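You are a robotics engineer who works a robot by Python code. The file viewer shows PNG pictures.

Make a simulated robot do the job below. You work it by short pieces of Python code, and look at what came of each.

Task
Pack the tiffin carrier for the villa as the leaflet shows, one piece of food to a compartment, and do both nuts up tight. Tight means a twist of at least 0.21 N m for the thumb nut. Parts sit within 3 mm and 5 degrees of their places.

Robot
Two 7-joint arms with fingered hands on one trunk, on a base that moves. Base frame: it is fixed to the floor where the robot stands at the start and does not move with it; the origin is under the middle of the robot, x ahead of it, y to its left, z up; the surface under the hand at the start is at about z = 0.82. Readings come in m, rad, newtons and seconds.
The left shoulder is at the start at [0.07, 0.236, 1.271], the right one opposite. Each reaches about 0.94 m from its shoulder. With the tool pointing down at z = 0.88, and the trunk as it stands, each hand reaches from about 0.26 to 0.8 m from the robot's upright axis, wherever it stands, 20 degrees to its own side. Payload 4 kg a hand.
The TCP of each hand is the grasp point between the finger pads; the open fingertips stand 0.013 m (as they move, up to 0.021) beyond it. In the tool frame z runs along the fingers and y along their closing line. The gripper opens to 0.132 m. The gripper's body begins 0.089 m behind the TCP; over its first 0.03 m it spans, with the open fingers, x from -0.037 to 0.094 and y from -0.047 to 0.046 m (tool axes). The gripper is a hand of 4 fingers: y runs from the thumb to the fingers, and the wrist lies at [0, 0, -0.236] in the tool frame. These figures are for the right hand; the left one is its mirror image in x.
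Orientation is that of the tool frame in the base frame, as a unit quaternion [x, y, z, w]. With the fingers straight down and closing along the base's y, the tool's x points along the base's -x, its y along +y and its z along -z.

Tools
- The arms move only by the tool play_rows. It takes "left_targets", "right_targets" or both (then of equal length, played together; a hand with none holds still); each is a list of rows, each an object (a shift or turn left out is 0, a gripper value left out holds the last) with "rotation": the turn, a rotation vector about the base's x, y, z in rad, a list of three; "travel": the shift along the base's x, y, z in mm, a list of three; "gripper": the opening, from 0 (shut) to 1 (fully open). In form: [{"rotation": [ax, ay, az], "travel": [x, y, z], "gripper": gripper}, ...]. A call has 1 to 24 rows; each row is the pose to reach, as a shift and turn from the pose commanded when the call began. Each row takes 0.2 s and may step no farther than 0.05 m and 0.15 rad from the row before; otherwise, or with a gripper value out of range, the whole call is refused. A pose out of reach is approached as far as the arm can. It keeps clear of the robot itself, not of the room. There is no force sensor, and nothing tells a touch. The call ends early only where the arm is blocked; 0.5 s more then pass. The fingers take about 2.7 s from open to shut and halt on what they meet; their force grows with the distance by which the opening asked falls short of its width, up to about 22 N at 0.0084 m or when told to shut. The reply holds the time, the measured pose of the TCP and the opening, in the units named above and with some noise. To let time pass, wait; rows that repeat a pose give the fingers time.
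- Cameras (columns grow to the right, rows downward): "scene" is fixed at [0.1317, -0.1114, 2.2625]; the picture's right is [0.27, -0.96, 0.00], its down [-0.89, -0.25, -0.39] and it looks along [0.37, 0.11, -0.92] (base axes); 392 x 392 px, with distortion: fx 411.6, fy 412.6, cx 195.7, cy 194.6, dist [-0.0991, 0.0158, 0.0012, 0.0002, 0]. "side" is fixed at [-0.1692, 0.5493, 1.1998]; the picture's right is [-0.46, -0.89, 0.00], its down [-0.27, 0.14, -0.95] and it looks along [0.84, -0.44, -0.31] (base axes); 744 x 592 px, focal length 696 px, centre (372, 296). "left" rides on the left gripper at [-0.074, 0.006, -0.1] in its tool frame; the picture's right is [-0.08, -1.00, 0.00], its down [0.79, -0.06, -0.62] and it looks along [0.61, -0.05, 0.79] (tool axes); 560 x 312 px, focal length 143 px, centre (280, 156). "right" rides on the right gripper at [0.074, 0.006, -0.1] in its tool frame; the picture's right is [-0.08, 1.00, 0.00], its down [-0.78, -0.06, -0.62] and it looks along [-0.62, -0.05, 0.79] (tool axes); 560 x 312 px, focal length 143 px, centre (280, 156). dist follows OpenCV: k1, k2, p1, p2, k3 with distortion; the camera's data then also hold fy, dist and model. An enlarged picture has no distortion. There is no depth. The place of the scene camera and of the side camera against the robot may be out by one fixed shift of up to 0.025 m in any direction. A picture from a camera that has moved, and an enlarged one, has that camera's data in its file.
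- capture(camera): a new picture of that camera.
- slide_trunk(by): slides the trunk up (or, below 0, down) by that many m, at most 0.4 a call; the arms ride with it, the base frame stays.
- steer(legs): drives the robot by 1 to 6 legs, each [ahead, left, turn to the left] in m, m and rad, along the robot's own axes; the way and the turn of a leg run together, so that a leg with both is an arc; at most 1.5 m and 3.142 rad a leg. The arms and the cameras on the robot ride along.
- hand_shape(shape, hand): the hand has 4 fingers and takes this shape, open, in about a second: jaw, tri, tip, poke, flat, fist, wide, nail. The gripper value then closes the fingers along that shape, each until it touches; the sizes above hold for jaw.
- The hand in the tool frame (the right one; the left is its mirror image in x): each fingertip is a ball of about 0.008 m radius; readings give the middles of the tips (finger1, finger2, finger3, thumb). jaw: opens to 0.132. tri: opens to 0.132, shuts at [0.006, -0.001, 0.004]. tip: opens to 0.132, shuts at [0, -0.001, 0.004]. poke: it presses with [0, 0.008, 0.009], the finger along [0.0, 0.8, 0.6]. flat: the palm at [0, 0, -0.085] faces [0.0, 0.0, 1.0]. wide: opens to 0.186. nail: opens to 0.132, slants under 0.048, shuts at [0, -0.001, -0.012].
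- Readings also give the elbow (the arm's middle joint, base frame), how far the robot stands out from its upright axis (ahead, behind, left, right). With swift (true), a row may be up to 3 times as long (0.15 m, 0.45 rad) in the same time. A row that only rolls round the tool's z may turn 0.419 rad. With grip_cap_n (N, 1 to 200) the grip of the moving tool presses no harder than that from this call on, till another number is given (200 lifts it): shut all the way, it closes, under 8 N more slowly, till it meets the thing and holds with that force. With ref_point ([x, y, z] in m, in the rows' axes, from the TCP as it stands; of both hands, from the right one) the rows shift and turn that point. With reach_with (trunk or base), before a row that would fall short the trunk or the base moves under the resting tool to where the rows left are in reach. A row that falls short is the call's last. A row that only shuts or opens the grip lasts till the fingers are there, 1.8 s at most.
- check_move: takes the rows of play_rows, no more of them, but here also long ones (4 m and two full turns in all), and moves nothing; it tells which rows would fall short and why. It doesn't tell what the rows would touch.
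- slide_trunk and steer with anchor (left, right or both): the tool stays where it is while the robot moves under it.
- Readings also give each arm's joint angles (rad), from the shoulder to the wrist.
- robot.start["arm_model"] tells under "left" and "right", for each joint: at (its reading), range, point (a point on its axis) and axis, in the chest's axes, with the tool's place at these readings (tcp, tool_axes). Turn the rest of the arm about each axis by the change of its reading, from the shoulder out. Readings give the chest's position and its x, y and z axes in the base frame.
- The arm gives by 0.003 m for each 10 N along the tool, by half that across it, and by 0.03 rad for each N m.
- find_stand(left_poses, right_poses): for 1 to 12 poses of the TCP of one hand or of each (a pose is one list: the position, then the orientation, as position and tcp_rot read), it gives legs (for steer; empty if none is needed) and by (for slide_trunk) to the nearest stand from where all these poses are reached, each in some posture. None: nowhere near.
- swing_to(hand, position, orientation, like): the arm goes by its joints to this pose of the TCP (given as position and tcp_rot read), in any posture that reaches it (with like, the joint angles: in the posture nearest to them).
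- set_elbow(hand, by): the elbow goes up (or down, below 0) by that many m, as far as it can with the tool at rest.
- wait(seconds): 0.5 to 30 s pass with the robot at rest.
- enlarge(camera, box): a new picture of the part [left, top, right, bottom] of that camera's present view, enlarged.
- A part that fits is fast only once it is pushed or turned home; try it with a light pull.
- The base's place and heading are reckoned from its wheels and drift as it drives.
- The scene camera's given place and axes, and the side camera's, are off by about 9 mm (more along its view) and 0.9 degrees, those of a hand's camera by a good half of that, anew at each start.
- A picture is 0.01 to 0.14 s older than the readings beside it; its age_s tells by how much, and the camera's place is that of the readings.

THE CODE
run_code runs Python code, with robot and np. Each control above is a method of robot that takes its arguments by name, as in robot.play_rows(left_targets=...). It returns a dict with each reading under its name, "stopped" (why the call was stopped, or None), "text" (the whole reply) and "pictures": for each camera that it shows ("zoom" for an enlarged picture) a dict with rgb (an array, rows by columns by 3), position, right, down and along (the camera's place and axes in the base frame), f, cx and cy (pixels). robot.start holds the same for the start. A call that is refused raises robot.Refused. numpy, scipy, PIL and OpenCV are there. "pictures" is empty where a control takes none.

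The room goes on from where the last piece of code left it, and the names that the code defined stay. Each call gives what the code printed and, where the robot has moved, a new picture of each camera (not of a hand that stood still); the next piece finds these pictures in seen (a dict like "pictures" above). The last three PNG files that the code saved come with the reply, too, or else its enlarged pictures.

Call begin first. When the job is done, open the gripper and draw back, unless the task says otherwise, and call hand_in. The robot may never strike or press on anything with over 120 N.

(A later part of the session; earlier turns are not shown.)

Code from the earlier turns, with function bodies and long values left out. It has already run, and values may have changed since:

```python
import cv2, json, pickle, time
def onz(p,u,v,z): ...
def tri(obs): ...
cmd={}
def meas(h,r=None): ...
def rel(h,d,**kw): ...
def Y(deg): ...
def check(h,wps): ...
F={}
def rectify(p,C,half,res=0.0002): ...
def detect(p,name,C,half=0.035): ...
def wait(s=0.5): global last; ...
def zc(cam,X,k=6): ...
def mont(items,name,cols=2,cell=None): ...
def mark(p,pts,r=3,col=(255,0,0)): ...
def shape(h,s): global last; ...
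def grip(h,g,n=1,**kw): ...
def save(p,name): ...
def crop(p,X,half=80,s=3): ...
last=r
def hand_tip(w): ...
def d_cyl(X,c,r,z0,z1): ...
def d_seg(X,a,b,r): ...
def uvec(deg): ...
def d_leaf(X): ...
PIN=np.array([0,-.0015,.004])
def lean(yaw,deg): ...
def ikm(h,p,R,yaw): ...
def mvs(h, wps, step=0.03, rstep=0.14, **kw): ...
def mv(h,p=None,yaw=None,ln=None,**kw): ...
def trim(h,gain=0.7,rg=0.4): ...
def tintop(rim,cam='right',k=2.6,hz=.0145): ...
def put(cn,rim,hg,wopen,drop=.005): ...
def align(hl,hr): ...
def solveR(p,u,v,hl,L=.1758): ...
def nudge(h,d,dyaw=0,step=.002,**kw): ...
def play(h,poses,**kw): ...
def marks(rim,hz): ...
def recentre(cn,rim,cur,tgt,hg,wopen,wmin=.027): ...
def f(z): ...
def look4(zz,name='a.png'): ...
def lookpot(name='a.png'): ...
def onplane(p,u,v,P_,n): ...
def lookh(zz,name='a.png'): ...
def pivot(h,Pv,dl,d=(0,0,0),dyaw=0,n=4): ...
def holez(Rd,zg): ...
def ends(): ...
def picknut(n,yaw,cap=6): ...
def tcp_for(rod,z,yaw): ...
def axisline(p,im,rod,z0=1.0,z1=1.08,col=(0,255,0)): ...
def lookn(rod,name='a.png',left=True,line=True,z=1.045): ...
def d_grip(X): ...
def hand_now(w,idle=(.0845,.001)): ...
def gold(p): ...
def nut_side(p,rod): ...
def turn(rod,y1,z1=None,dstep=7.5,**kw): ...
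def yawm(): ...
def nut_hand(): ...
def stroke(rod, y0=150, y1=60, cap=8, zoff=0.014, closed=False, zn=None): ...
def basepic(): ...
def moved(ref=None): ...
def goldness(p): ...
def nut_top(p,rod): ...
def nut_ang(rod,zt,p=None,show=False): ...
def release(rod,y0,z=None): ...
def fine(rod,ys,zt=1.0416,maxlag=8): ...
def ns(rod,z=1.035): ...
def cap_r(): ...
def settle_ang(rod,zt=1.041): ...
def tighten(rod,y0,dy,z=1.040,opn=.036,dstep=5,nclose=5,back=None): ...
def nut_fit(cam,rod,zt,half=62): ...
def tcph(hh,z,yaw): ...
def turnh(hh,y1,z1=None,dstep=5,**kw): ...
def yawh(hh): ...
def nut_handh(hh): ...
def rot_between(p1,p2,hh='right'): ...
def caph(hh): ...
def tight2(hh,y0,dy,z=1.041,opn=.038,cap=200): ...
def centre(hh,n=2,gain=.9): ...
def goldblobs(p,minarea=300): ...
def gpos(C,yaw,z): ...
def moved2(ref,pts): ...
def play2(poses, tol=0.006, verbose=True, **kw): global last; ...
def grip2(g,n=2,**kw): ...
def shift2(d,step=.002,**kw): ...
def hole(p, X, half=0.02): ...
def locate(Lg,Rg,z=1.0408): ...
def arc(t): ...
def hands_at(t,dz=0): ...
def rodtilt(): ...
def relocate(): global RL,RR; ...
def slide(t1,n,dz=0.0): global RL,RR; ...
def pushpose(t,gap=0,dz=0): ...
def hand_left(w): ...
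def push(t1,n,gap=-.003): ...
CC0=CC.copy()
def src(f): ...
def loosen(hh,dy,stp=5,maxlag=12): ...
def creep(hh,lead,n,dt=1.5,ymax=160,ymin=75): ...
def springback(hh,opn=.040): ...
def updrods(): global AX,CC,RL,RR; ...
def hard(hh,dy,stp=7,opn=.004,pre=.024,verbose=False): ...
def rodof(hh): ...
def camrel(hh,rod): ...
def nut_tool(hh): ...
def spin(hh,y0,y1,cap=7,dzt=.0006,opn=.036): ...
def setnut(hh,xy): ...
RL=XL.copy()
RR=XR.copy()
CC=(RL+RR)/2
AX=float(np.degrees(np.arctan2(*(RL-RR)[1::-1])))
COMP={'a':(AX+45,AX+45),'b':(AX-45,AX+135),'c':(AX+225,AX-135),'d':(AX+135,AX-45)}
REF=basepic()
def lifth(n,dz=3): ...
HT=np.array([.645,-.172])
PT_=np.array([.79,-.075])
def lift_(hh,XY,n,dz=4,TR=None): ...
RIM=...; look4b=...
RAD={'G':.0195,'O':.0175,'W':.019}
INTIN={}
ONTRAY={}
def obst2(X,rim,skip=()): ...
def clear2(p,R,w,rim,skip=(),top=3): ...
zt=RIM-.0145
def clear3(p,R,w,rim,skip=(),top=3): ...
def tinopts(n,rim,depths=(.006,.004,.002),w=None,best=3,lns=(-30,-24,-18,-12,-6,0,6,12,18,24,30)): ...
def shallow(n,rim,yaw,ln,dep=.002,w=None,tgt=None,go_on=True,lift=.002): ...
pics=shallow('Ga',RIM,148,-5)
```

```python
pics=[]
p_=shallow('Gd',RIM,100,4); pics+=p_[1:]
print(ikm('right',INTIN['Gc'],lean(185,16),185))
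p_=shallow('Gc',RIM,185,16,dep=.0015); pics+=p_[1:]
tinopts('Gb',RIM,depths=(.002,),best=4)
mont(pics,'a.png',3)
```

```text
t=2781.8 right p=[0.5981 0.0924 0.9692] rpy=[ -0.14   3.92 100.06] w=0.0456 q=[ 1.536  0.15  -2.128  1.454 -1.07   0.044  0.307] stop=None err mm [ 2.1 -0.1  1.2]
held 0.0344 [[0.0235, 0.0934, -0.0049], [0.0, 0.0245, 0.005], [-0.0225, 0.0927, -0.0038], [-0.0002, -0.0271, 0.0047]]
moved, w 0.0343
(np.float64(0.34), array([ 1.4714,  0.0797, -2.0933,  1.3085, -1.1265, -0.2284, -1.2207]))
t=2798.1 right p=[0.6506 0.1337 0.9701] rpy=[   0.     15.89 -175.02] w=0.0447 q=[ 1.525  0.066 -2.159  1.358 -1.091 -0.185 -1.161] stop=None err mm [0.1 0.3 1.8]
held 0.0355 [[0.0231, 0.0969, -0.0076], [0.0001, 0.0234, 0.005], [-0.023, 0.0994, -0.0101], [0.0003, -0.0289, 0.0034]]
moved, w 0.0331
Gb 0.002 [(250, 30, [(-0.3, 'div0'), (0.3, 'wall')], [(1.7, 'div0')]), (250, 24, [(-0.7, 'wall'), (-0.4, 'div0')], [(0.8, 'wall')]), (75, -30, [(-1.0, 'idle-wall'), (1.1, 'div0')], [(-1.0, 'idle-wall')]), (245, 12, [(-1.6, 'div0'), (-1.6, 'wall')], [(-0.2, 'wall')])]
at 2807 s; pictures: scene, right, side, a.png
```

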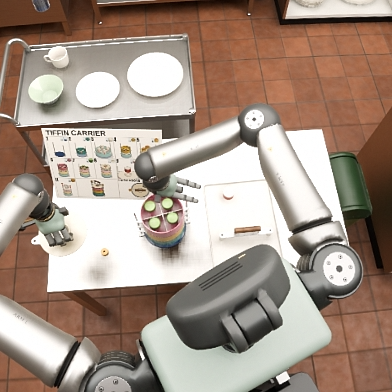

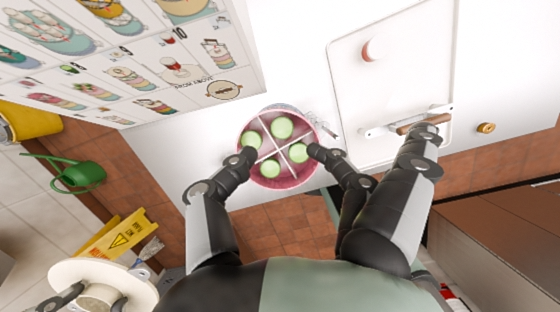

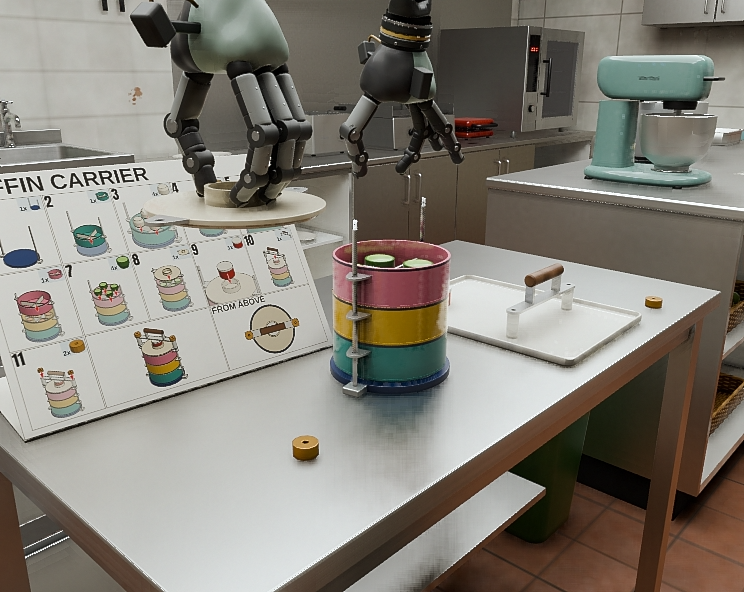

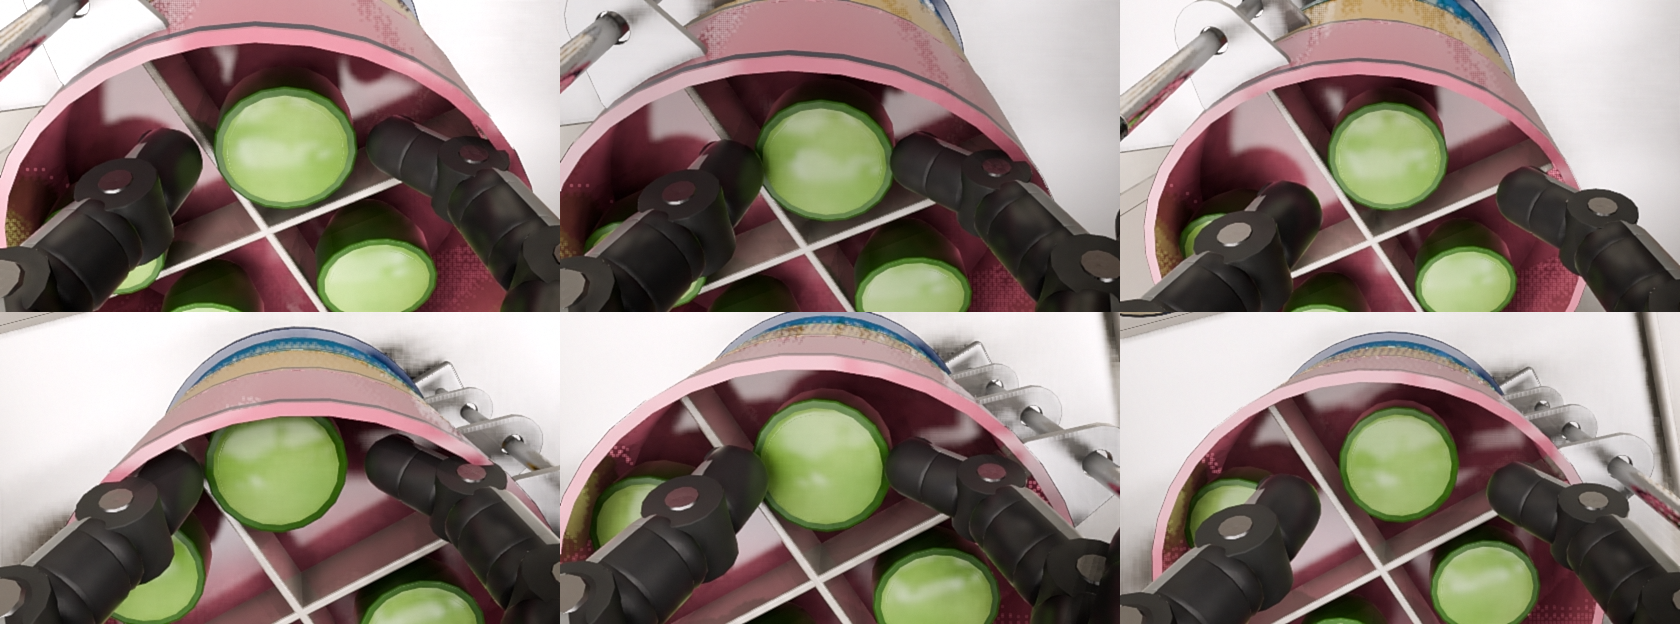

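```python
print(moved())
mv('right',[.72,-.06,1.11],AX,0)
def rodpics(name='a.png',hands=('right',)):
    D={'sL':crop(zc('side',RL),RL,50,4),'sR':crop(zc('side',RR),RR,50,4),'cL':crop(zc('scene',RL),RL,25,8),'cR':crop(zc('scene',RR),RR,25,8)}
    mont([mark(D['sL'],[RL]),mark(D['cL'],[RL]),mark(D['sR'],[RR]),mark(D['cR'],[RR])],name,4); return D
DR=rodpics()
save(tintop(RIM,'scene',5,.0145),'b.png')
```

```text
[(-2, -3, 0.97), (5, 0, 1.0)]
t=2809.0 right p=[ 0.7204 -0.062   1.1103] rpy=[  0.05  -0.1  123.13] w=0.0448 q=[ 1.848  0.799 -2.07   1.913 -1.227  0.082 -0.339] stop=None err mm [ 0.4 -2.   0.3]
at 2809 s; pictures: scene, right, side, a.png, b.png
```

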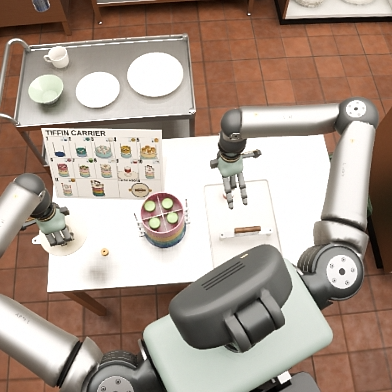

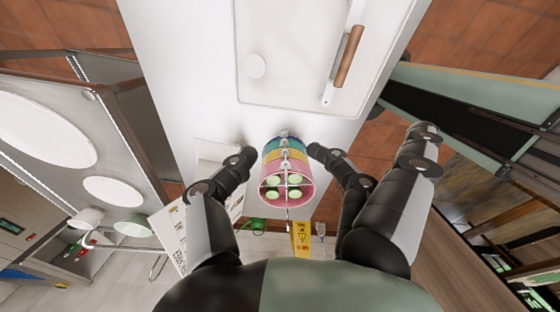

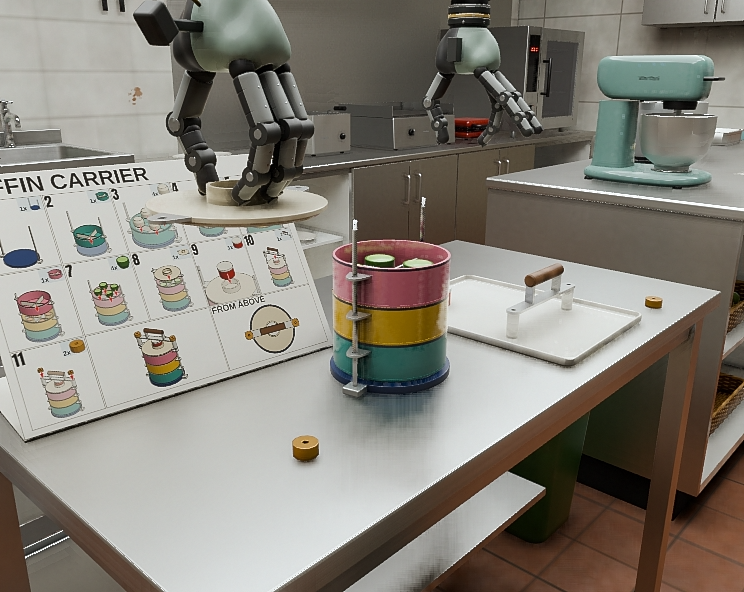

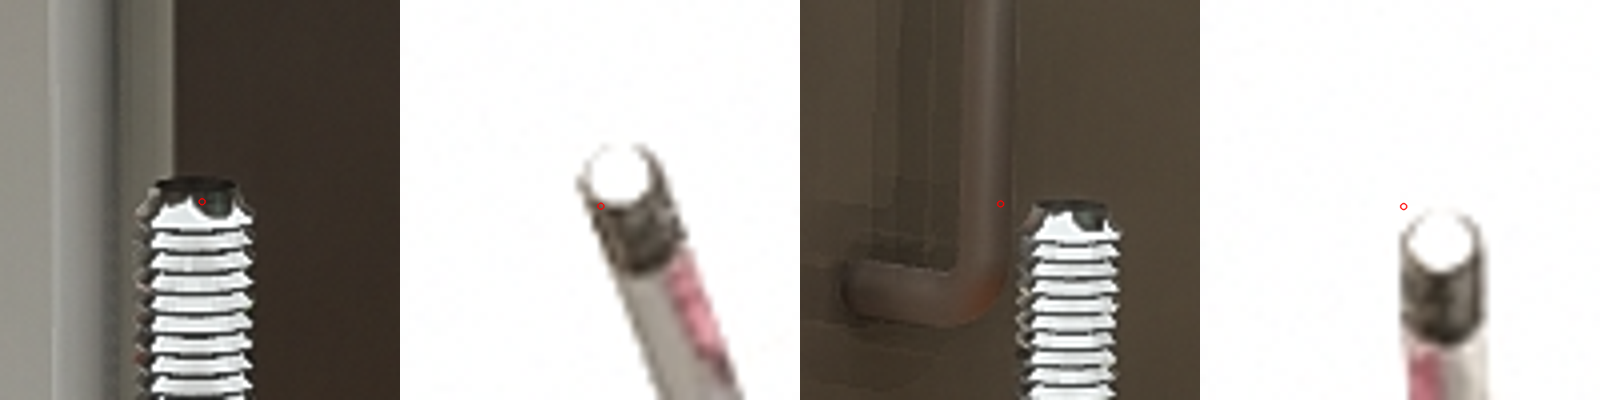

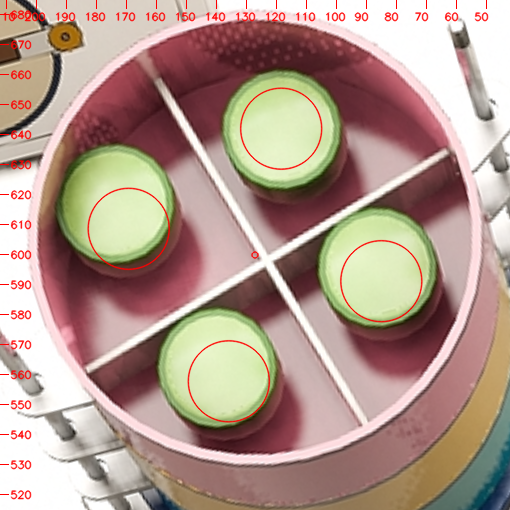

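```python
TPL={'sL':(DR['sL'],195,185),'sR':(DR['sR'],270,206),'cL':(DR['cL'],219,176),'cR':(DR['cR'],241,241)}
def gray(p): return cv2.cvtColor(np.asarray(p['rgb']).astype('uint8'),cv2.COLOR_RGB2GRAY).astype('float32')
def setrods(L,R):
    global RL,RR,CC,AX,COMP
    RL=np.r_[L[:2],1.04]; RR=np.r_[R[:2],1.04]; CC=(RL+RR)/2; AX=float(np.degrees(np.arctan2(*(RL-RR)[1::-1])))
    COMP={'a':(AX+45,AX+45),'b':(AX-45,AX+135),'c':(AX+225,AX-135),'d':(AX+135,AX-45)}
    print('RL',RL[:2],'RR',RR[:2],'len',round(np.linalg.norm(RL-RR)*1000,2),'AX',round(AX,2),'CC',CC[:2],'off',np.round((CC-CC0)[:2]*1000,1))
def findrods(update=True):
    global REF
    out={}; sc_=[]
    for k,(tp,u,v) in TPL.items():
        X=RL if k[1]=='L' else RR; cam='side' if k[0]=='s' else 'scene'; s=4 if k[0]=='s' else 8
        q=crop(zc(cam,X),X,90 if k[0]=='s' else 45,s)
        T=gray(tp)[v-(10 if k[0]=='s' else 45):v+130,u-52:u+56]; m=cv2.matchTemplate(gray(q),T,cv2.TM_CCOEFF_NORMED); j,i=np.unravel_index(np.argmax(m),m.shape)
        out[k]=(q,i+52,j+(10 if k[0]=='s' else 45)); sc_.append(round(float(m.max()),2))
    L,eL=tri([out['sL'],out['cL']]); R,eR=tri([out['sR'],out['cR']]); print('match',sc_,'z',round(L[2],4),round(R[2],4),'res',round(eL[0]*1000,2),round(eR[0]*1000,2))
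    if update and min(sc_)>.7: setrods(L,R); REF=basepic()
    return L,R
findrods()
def blob(p,P,kind,half=.028):
    # centre of a piece's top by its outline in a rectified view
    res=.00025; im,_=rectify(p,np.array(P,float),half,res); f=cv2.GaussianBlur(im,(0,0),1.0).astype(float); r,g,b=f[...,0],f[...,1],f[...,2]; s=r+g+b+1
    if kind=='G':
        m=((g-b)/s>0.035)&((g-r)/s>0.005); m&=s>0.78*np.percentile(s[m],75)
    m=cv2.morphologyEx(m.astype('uint8'),cv2.MORPH_OPEN,np.ones((5,5))); n,l,st,c=cv2.connectedComponentsWithStats(m); N=im.shape[0]
    k=1+np.argmax(st[1:,4]); cs,_=cv2.findContours((l==k).astype('uint8'),cv2.RETR_EXTERNAL,cv2.CHAIN_APPROX_NONE); (cx,cy),rad=cv2.minEnclosingCircle(cs[0])
    return np.array([P[0]+half-(cy+.5)*res,P[1]+half-(cx+.5)*res,P[2]]),rad*res
M=marks(RIM,.0145)
for n in INTIN:
    X,r_=blob(zc('scene',INTIN[n]),INTIN[n],'G'); INTIN[n]=X; print(n,X,round(r_*1000,1),np.round((X-M[n[1]])*1000,1))
OPT={n:tinopts(n,RIM,depths=(.007,.004,.002),best=2) for n in INTIN}
```

```text
match [1.0, 1.0, 1.0, 1.0] z 1.0402 1.0402 res 0.1 0.16
RL [0.554  0.2001] RR [0.6463 0.0506] len 175.76 AX 121.7 CC [0.6001 0.1253] off [-1.1  1.1]
Gc [0.6417 0.1185 0.966 ] 17.4 [-0.3  3.1  0. ]
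Gb [0.6171 0.1737 0.966 ] 17.3 [7.  6.5 0. ]
Ga [0.5626 0.1398 0.966 ] 17.5 [4.3 4.5 0. ]
Gd [0.596  0.0866 0.966 ] 17.4 [5.8 3.1 0. ]
Gc 0.007 [(-20, -18, [(-1.9, 'div0'), (-1.9, 'wall')], [(-0.2, 'div0')]), (160, 6, [(-2.5, 'div90'), (-2.0, 'idle-RR')], [(-2.0, 'idle-RR')])]
Gc 0.004 [(160, 12, [(-0.8, 'div90'), (0.5, 'div0')], [(1.5, 'div90')]), (-20, -30, [(-0.5, 'div90'), (-0.3, 'div0')], [(1.2, 'div0')])]
Gc 0.002 [(160, 12, [(0.5, 'div90'), (1.7, 'div0')], [(2.9, 'div90')]), (160, 18, [(0.6, 'div90'), (1.1, 'idle-wall')], [(1.1, 'idle-wall')])]
Gb 0.007 [(75, -24, [(-1.5, 'idle-RL'), (-1.1, 'idle-wall')], [(-1.5, 'idle-RL')]), (70, -30, [(-1.9, 'div0'), (-1.9, 'idle-RL')], [(-1.9, 'idle-RL')])]
Gb 0.004 [(250, 24, [(-0.7, 'div0'), (-0.7, 'wall')], [(0.8, 'wall')]), (250, 30, [(-0.8, 'div0'), (0.1, 'idle-wall')], [(0.1, 'idle-wall')])]
Gb 0.002 [(250, 30, [(0.3, 'wall'), (0.8, 'div0')], [(1.8, 'idle-wall')]), (245, 24, [(-0.3, 'div0'), (0.4, 'wall')], [(1.6, 'idle-wall')])]
Ga 0.007 [(175, 0, [(-3.1, 'div90'), (-2.8, 'div0')], [(-1.1, 'wall')]), (175, -6, [(-3.2, 'div90'), (-2.9, 'div0')], [(-0.7, 'div0')])]
Ga 0.004 [(175, -6, [(-1.5, 'div90'), (-1.0, 'div0')], [(0.6, 'div90')]), (175, 0, [(-1.7, 'wall'), (-1.4, 'div90')], [(-0.4, 'RL')])]
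Ga 0.002 [(175, -6, [(0.1, 'div0'), (0.1, 'div90')], [(1.8, 'div90')]), (175, -12, [(-0.0, 'div90'), (0.2, 'div0')], [(1.1, 'idle-wall')])]
Gd 0.007 [(70, 0, [(-4.2, 'div90'), (-3.4, 'div0')], [(-1.6, 'div90')]), (70, -6, [(-4.1, 'div90'), (-3.6, 'RR')], [(-3.3, 'RR')])]
Gd 0.004 [(70, 0, [(-2.2, 'div90'), (-1.6, 'div0')], [(-0.2, 'div90')]), (70, 6, [(-2.3, 'div90'), (-1.5, 'div0')], [(-0.3, 'div90')])]
Gd 0.002 [(70, 0, [(-0.5, 'div90'), (-0.4, 'div0')], [(1.1, 'div90')]), (70, 6, [(-0.6, 'div90'), (-0.4, 'div0')], [(1.1, 'div90')])]
at 2809 s; pictures: 6660_zoom.png, 6662_zoom.png, 6664_zoom.png
```

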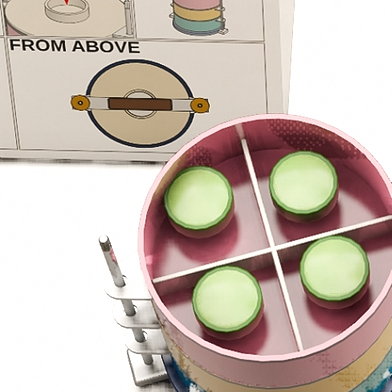

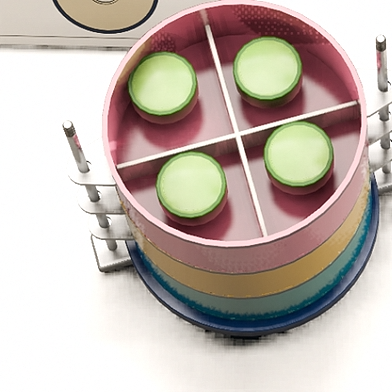

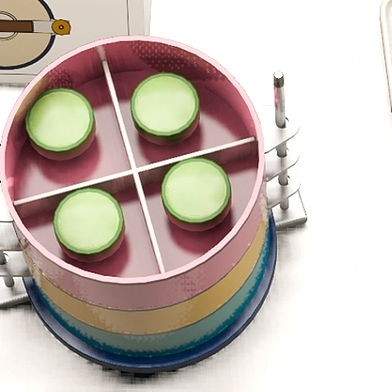

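```python
mv('right',[.72,-.08,1.12],AX-35,0)
shape('right','wide'); grip('right',.93,2,grip_cap_n=20)
yw=AX-35; PKT=np.array([.80,-.39])
print(check('right',[([*CC[:2],1.10],Y(yw)),([*CC[:2],.969],Y(yw)),([*CC[:2],1.10],Y(yw)),([.78,-.06,1.10],Y(yw)),([*PKT,1.0],Y(50)),([*PKT,.861],Y(50))]).split('\n')[0])
mv('right',[*CC[:2],1.12],yw,0,step=.025)
trim('right'); mv('right',[*CC[:2],1.04],step=.015,verbose=False)
trim('right',.6); mv('right',[*CC[:2],1.0],step=.01); wait(.5)
print(last['right_fingertips'],last['right_grip_width'])
Cp=np.r_[CC[:2],RIM]; mont([zc('side',Cp,3.5),zc('right',Cp,1.5)],'a.png')
```

```text
t=2811.2 right p=[ 0.7193 -0.0807  1.1197] rpy=[ 0.25 -0.24 86.6 ] w=0.0448 q=[ 1.833  0.876 -2.014  1.962 -1.281  0.063  0.281] stop=None err mm [-0.7 -0.7 -0.3]
every row is in reach
t=2816.4 right p=[0.5988 0.125  1.1192] rpy=[ 0.25 -0.07 86.6 ] w=0.1729 q=[ 1.759  0.227 -1.93   1.59  -1.244  0.175  0.581] stop=None err mm [-1.3 -0.3 -0.8]
t=2819.4 right p=[0.5988 0.1262 1.0002] rpy=[-0.24 -0.09 86.51] w=0.1729 q=[ 1.566  0.162 -2.051  1.445 -1.091  0.045  0.52 ] stop=None err mm [-1.3  0.9  0.2]
[[0.0228, 0.094, -0.0081], [0.0008, 0.095, -0.0077], [-0.0229, 0.0936, -0.0081], [0.0005, -0.0964, -0.0101]] 0.1729
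at 2820 s; pictures: scene, right, side, a.png
```

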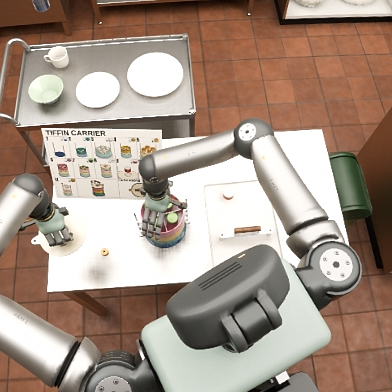

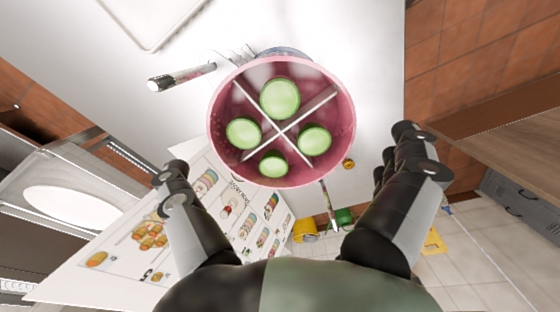

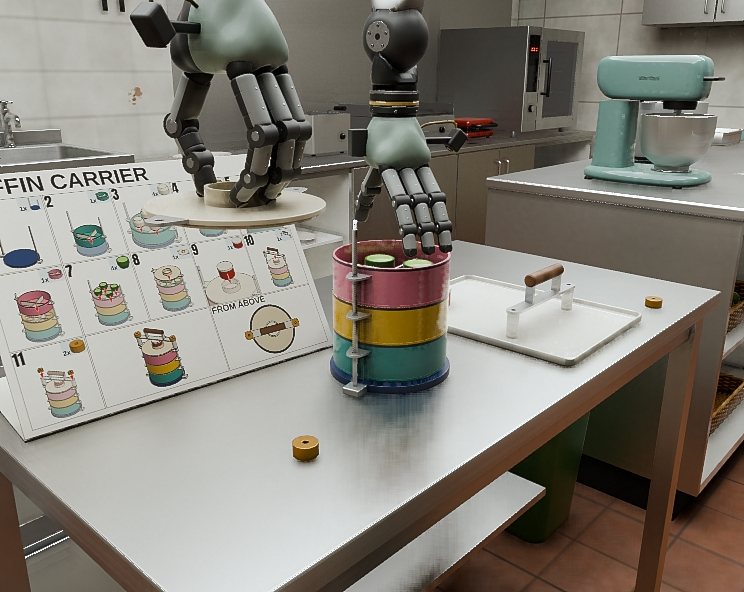

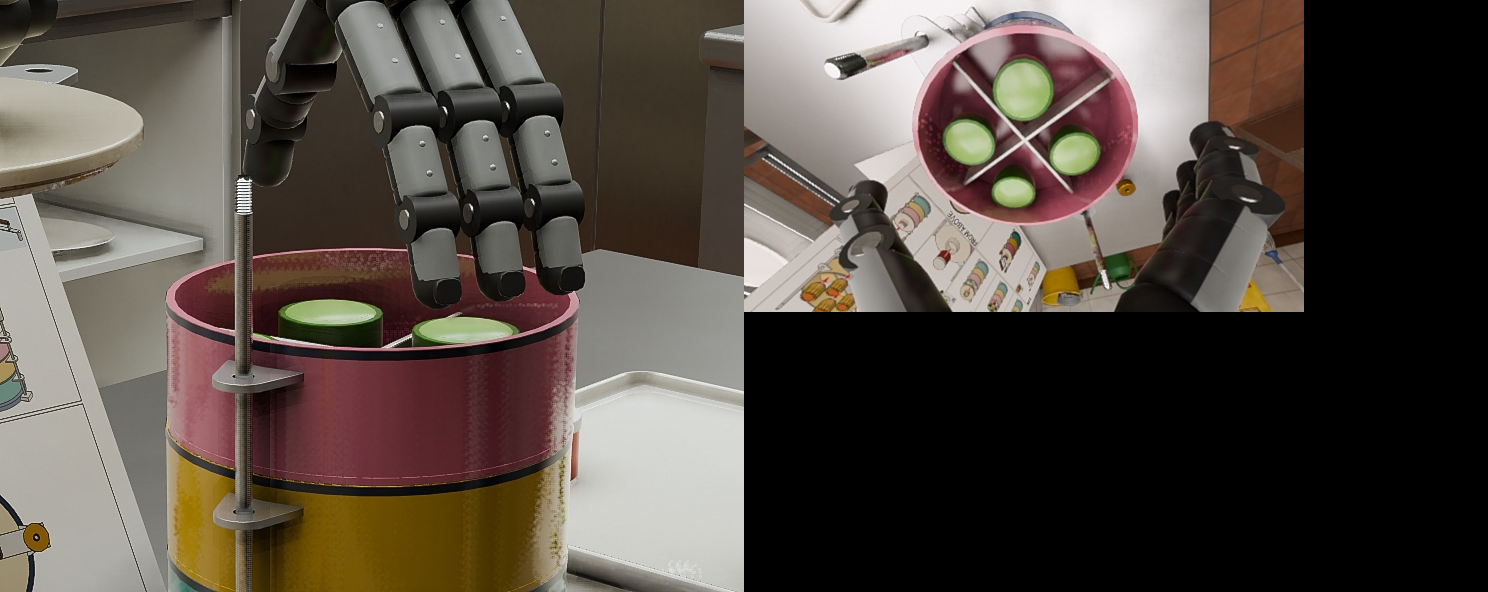

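```python
trim('right',.5); mv('right',[*CC[:2],.975],step=.006,verbose=False); wait(.5)
trim('right',.5); mv('right',[*CC[:2],.9645],step=.003); wait(.5)
grip('right',0.84,1,grip_cap_n=20); print(last['right_grip_width'],moved())
grip('right',0.70,4); print(last['right_grip_width'],last['right_fingertips'],moved())
XYP=meas('right')[0][:2].copy(); PINKP=(cmd['right'][0].copy(),meas('right')); TRP=[]
print(lift_('right',XYP,5,TR=TRP))
save(zc('side',[CC[0],CC[1],.97],3.5),'a.png')
```

```text
t=2823.1 right p=[0.6012 0.1247 0.9664] rpy=[ 0.08  0.08 86.76] w=0.1729 q=[ 1.499  0.14  -2.08   1.368 -1.047  0.03   0.473] stop=None err mm [ 1.1 -0.6  1.9]
0.1549 [(0, 0, 1.0), (0, 0, 1.0)]
0.1507 [[0.0234, 0.0809, 0.0012], [-0.0002, 0.0829, -0.0013], [-0.0229, 0.0795, 0.002], [0.0007, -0.0808, -0.0003]] [(0, 0, 1.0), (0, 0, 1.0)]
[0.6003 0.1246 0.9671] -1.4 0.1505 [(0, 0, 1.0), (0, 0, 1.0)]
[0.6011 0.1247 0.9707] -1.8 0.1505 [(0, 0, 1.0), (0, 0, 1.0)]
[0.6005 0.1249 0.9748] -1.7 0.1504 [(0, 0, 1.0), (0, 0, 1.0)]
[0.6012 0.1249 0.9786] -1.9 0.1506 [(0, 0, 1.0), (0, 0, 1.0)]
[0.5994 0.1258 0.9842] -0.3 0.1506 [(0, 0, 1.0), (0, 0, 1.0)]
True
at 2831 s; pictures: scene, right, side, a.png
```

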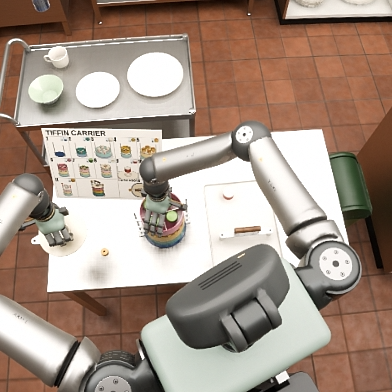

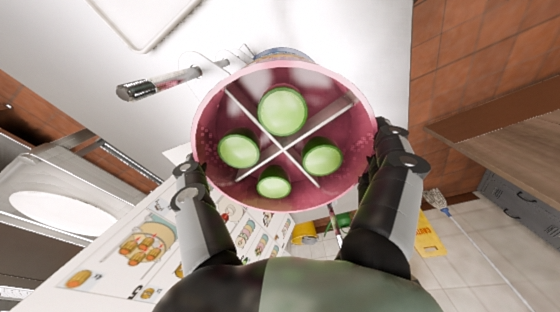

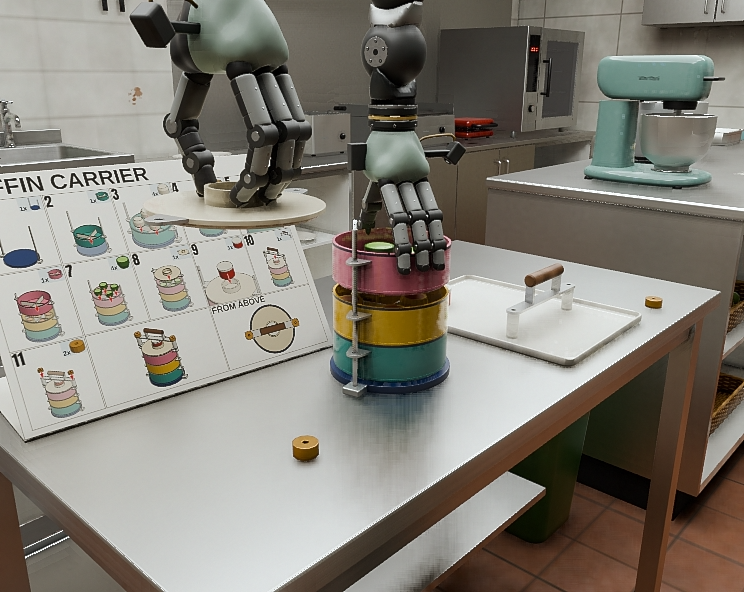

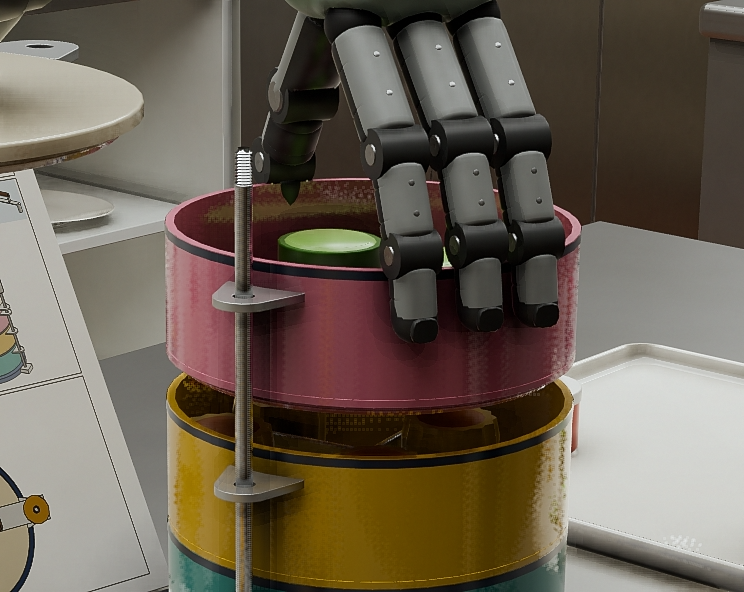

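```python
ok=lift_('right',XYP,15,TR=TRP); print(ok); wait(.5)
assert ok
PREF=look4b(1.045,'right','b.png'); PPOSE=(cmd['right'][0].copy(),meas('right'))
mv('right',[*cmd['right'][0][:2],1.10],step=.006,verbose=False)
mvs('right',[([.76,-.06,1.10],None,None),([.82,-.25,1.03],65,None),([*PKT,1.0],50,None),([*PKT,.92],None,None)],step=.018,rstep=.06)
trim('right'); mv('right',[*PKT,.872],step=.008,verbose=False); wait(.5)
trim('right',.5); mv('right',[*PKT,.859],step=.002); wait(.5)
save(zc('side',[*PKT,.85],5),'c.png')
RIM=.9325
save(tintop(RIM,'scene',5,.0115),'a.png')
```

```text
[0.6003 0.1247 0.9881] -0.4 0.1506 [(0, 0, 1.0), (0, 0, 1.0)]
[0.6009 0.1253 0.9938] 1.3 0.1506 [(0, 0, 1.0), (0, 0, 1.0)]
[0.6    0.1244 0.9965] 0.0 0.1495 [(0, 0, 1.0), (0, 0, 1.0)]
[0.6011 0.124  0.9997] -0.8 0.1495 [(0, 0, 1.0), (0, 0, 1.0)]
[0.5998 0.1263 1.0044] -0.1 0.1492 [(0, 0, 1.0), (0, 0, 1.0)]
[0.6005 0.1254 1.0077] -0.8 0.1483 [(0, 0, 1.0), (0, 0, 1.0)]
[0.6008 0.125  1.0123] -0.2 0.1483 [(0, 0, 1.0), (0, 0, 1.0)]
[0.6014 0.124  1.0167] 0.2 0.1483 [(0, 0, 1.0), (0, 0, 1.0)]
[0.6002 0.125  1.0213] 0.8 0.1482 [(0, 0, 1.0), (0, 0, 1.0)]
[0.6012 0.1257 1.0246] 0.1 0.1482 [(0, 0, 1.0), (0, 0, 1.0)]
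[0.6015 0.124  1.0273] -1.2 0.1482 [(0, 0, 1.0), (0, 0, 1.0)]
[0.6011 0.1244 1.0327] 0.2 0.1482 [(0, 0, 1.0), (0, 0, 1.0)]
[0.5997 0.1258 1.0359] -0.6 0.1482 [(0, 0, 1.0), (0, 0, 1.0)]
[0.6017 0.1263 1.0403] -0.2 0.1482 [(0, 0, 1.0), (0, 0, 1.0)]
[0.6012 0.1251 1.0443] -0.2 0.1482 [(0, 0, 1.0), (0, 0, 1.0)]
True
t=2857.5 right p=[ 0.798  -0.3899  0.9209] rpy=[ 0.35  0.21 50.42] w=0.1499 q=[ 1.431  1.454 -2.211  1.658 -0.792 -0.075  0.033] stop=None err mm [-2.   0.1  0.9]
t=2861.2 right p=[ 0.8    -0.3913  0.8597] rpy=[ 0.01 -0.26 49.69] w=0.1491 q=[ 1.208  1.319 -2.169  1.51  -0.609 -0.04   0.065] stop=None err mm [ 0.  -1.3  0.7]
at 2862 s; pictures: scene, right, side, b.png, c.png, a.png
```

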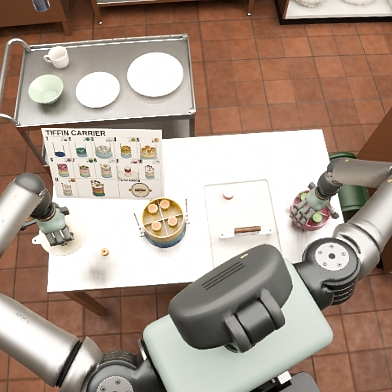

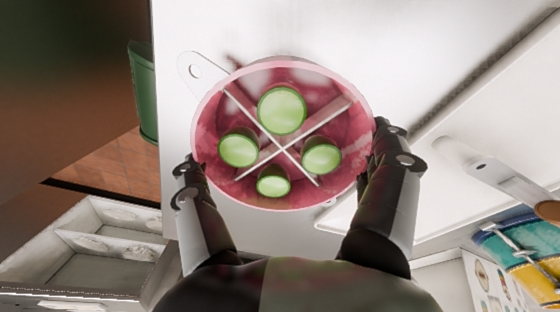

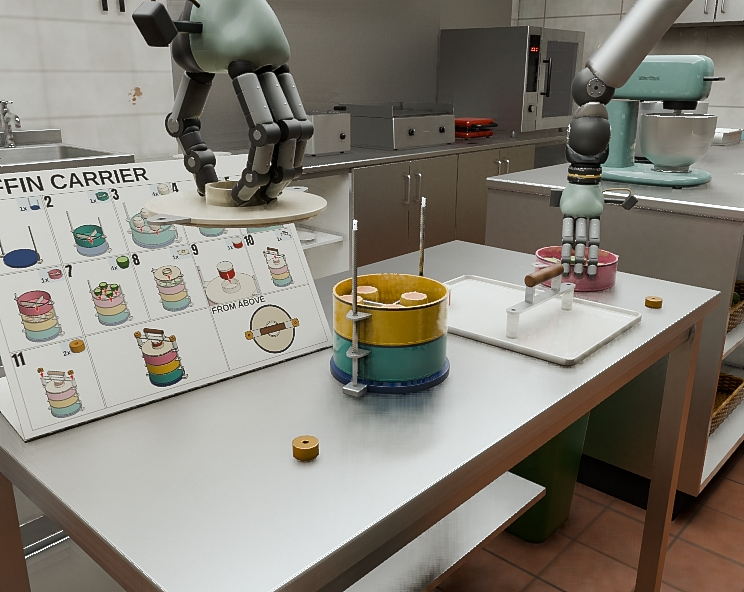

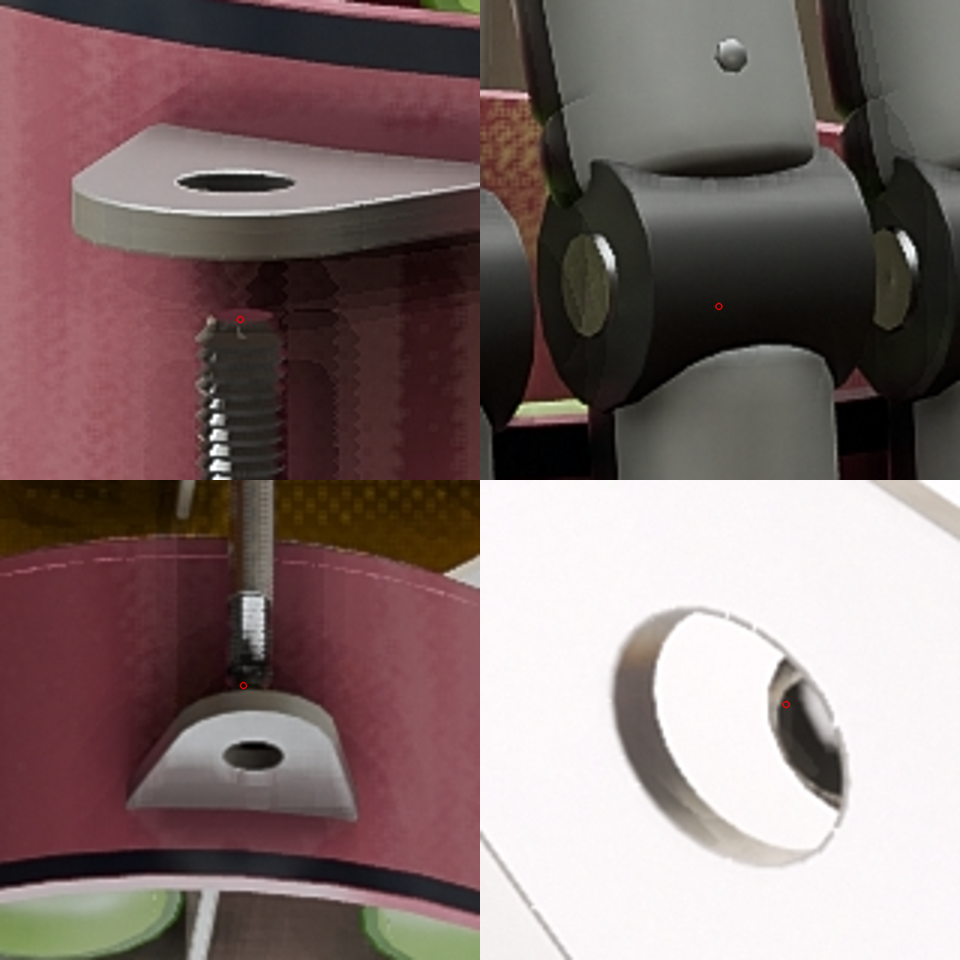

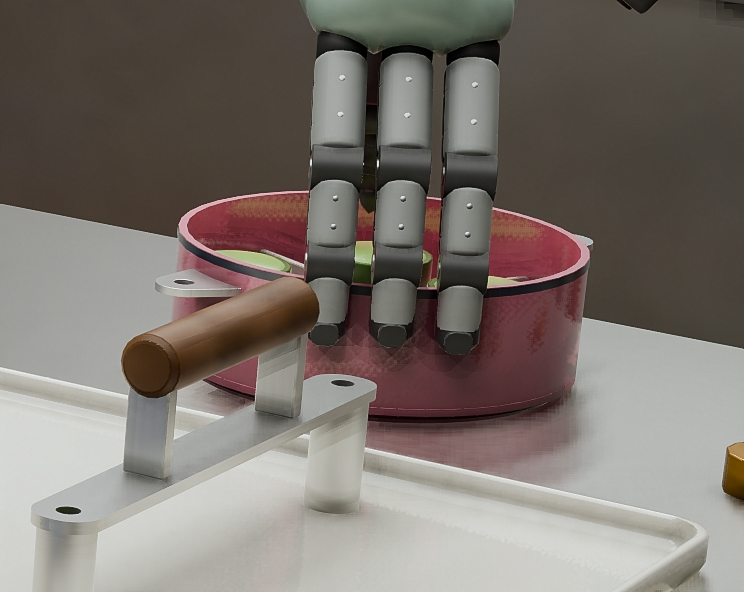

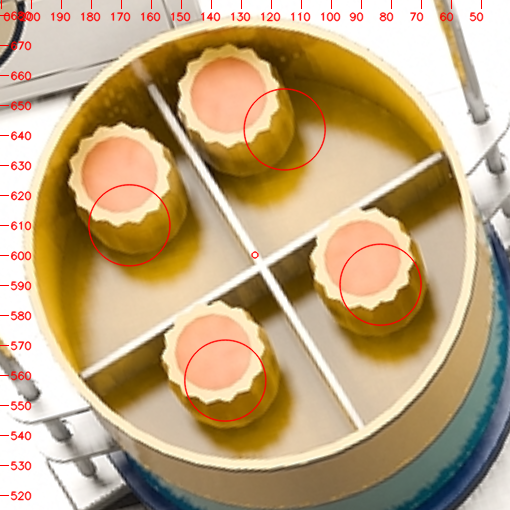

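```python
nudge('right',[0,0,-2.5],step=.001); wait(.5); PKSET=(cmd['right'][0].copy(),meas('right'))
grip('right',.93,2); print(last['right_grip_width'])
rel('right',[0,0,.05],step=.01,verbose=False); mvs('right',[([*PKT,1.03],None,None),([.78,-.14,1.11],100,None)])
shape('right','tip'); grip('right',.046/.132,2)
LT=np.array([.485,.42]); ylid=100.
print(check('left',[([*LT,1.05],Y(ylid)),([*LT,.84],Y(ylid))]).split('\n')[0], np.round(d_leaf(np.array([[*(LT+.1*uvec(20)[:2]),.83],[*(LT+.08*uvec(20)[:2]),.90],[*(LT+.098*uvec(ylid)[:2]),.83]]))*1000))
mvs('left',[([.45,.41,1.08],ylid,None),([*LT,.96],None,None),([*LT,.89],None,None)],step=.02,rstep=.08)
trim('left'); mv('left',[*LT,.855],step=.008,verbose=False); wait(.5)
trim('left',.5); mv('left',[*LT,.846],step=.002); wait(.5)
save(zc('side',[*LT,.84],3),'a.png')
```

```text
t=2862.5 right p=[ 0.7999 -0.3912  0.8594] rpy=[ 0.16 -0.2  49.69] w=0.1489 q=[ 1.204  1.318 -2.169  1.504 -0.607 -0.037  0.063] stop=None err mm [-0.1 -1.2  2.9]
0.1732
t=2869.5 right p=[ 0.7783 -0.14    1.1101] rpy=[-0.21  0.42 99.98] w=0.1733 q=[ 1.813  1.045 -2.005  1.874 -1.323  0.042 -0.204] stop=None err mm [-1.7  0.   0.1]
every row is in reach [ 56. 104. 150.]
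t=2878.3 left p=[0.4859 0.4187 0.8904] rpy=[-0.25 -0.06 99.82] w=0.0404 q=[ 1.316  0.267 -2.197  0.707 -0.895  0.318 -1.497] stop=None err mm [ 0.9 -1.3  0.4]
t=2882.1 left p=[0.4852 0.4194 0.8459] rpy=[ 0.09  0.07 99.66] w=0.0404 q=[ 1.152  0.091 -2.327  0.309 -0.827  0.522 -1.539] stop=None err mm [ 0.2 -0.6 -0.1]
at 2883 s; pictures: scene, right, left, side, a.png
```

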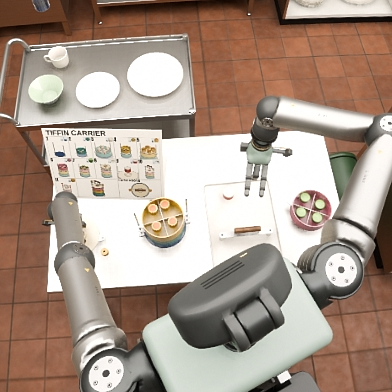

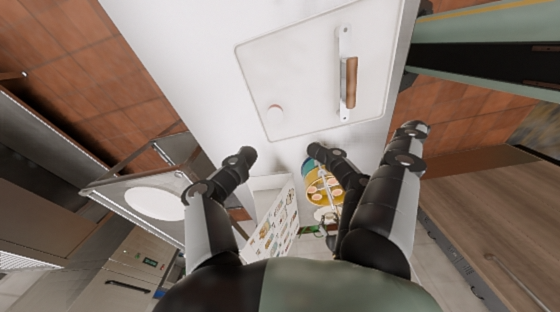

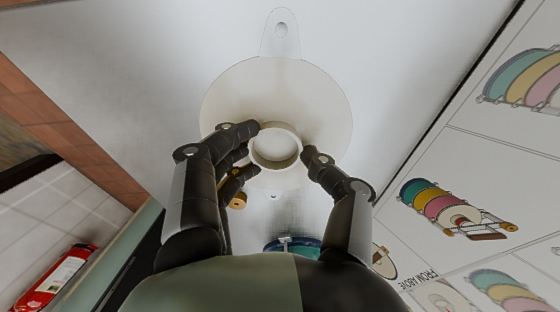

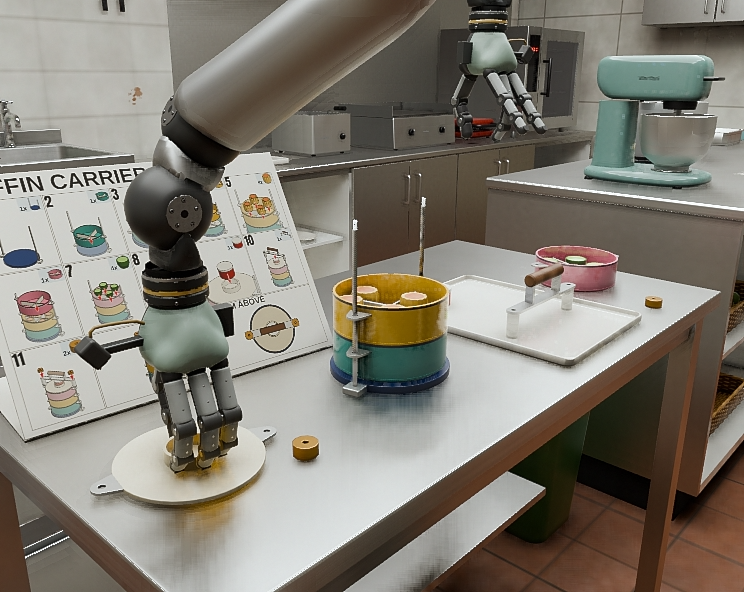

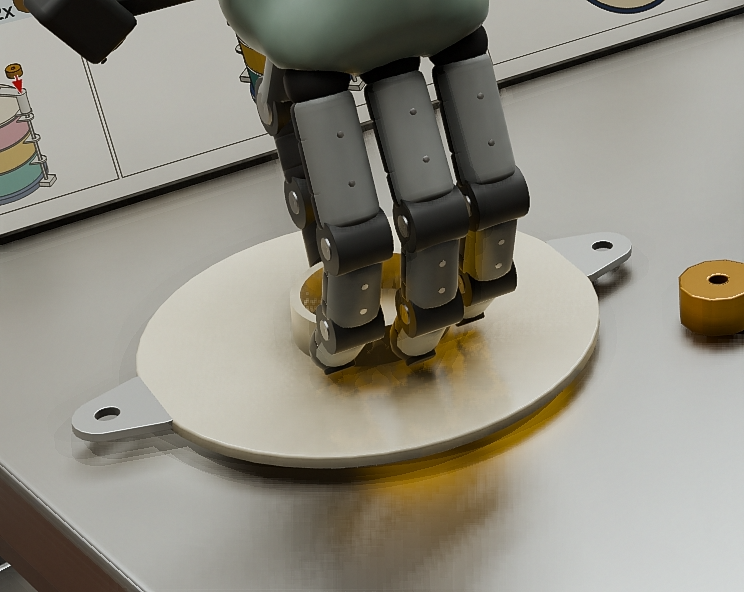

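```python
nudge('left',[0,0,-3],step=.001); wait(.5); LSET=(cmd['left'][0].copy(),meas('left'))
grip('left',.072/.132,2); print(last['left_grip_width'])
rel('left',[0,0,.05],step=.008,verbose=False); mvs('left',[([.47,.40,1.0],None,None),([.47,.36,1.11],AX-35,None)])
shape('left','wide'); grip('left',.93,2,grip_cap_n=20)
findrods(); yw=AX-35
mv('left',[*CC[:2],1.11],yw,0,step=.025)
trim('left'); mv('left',[*CC[:2],1.02],step=.015,verbose=False)
trim('left',.6); mv('left',[*CC[:2],.955],step=.01); wait(.5)
Cp=np.r_[CC[:2],RIM+.04]; mont([zc('side',Cp,2.5),zc('left',Cp,1.2)],'a.png')
```

```text
t=2883.4 left p=[0.4842 0.4198 0.8427] rpy=[ 0.09  0.07 99.66] w=0.041 q=[ 1.14   0.079 -2.363  0.288 -0.805  0.55  -1.515] stop=None err mm [-0.8 -0.2 -0.3]
0.0717
t=2890.9 left p=[0.4706 0.3591 1.1102] rpy=[ 0.4   0.09 86.92] w=0.0719 q=[ 1.747  0.567 -1.991  1.473 -1.264  0.178 -1.456] stop=None err mm [ 0.6 -0.9  0.2]
match [1.0, 0.99, 0.98, 0.97] z 1.0403 1.0401 res 0.19 0.16
RL [0.5539 0.2002] RR [0.6463 0.0505] len 175.91 AX 121.67 CC [0.6001 0.1254] off [-1.1  1.2]
t=2895.6 left p=[0.5988 0.1255 1.1097] rpy=[ 0.4   0.09 86.92] w=0.1733 q=[ 1.744  0.023 -1.946  1.419 -1.232  0.227 -0.956] stop=None err mm [-1.3  0.1 -0.3]
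t=2899.6 left p=[0.6    0.1259 0.9567] rpy=[ 0.01 -0.16 86.35] w=0.1733 q=[ 1.473 -0.073 -2.124  1.176 -1.025  0.103 -1.059] stop=None err mm [-0.1  0.5  1.7]
at 2900 s; pictures: scene, left, side, a.png
```

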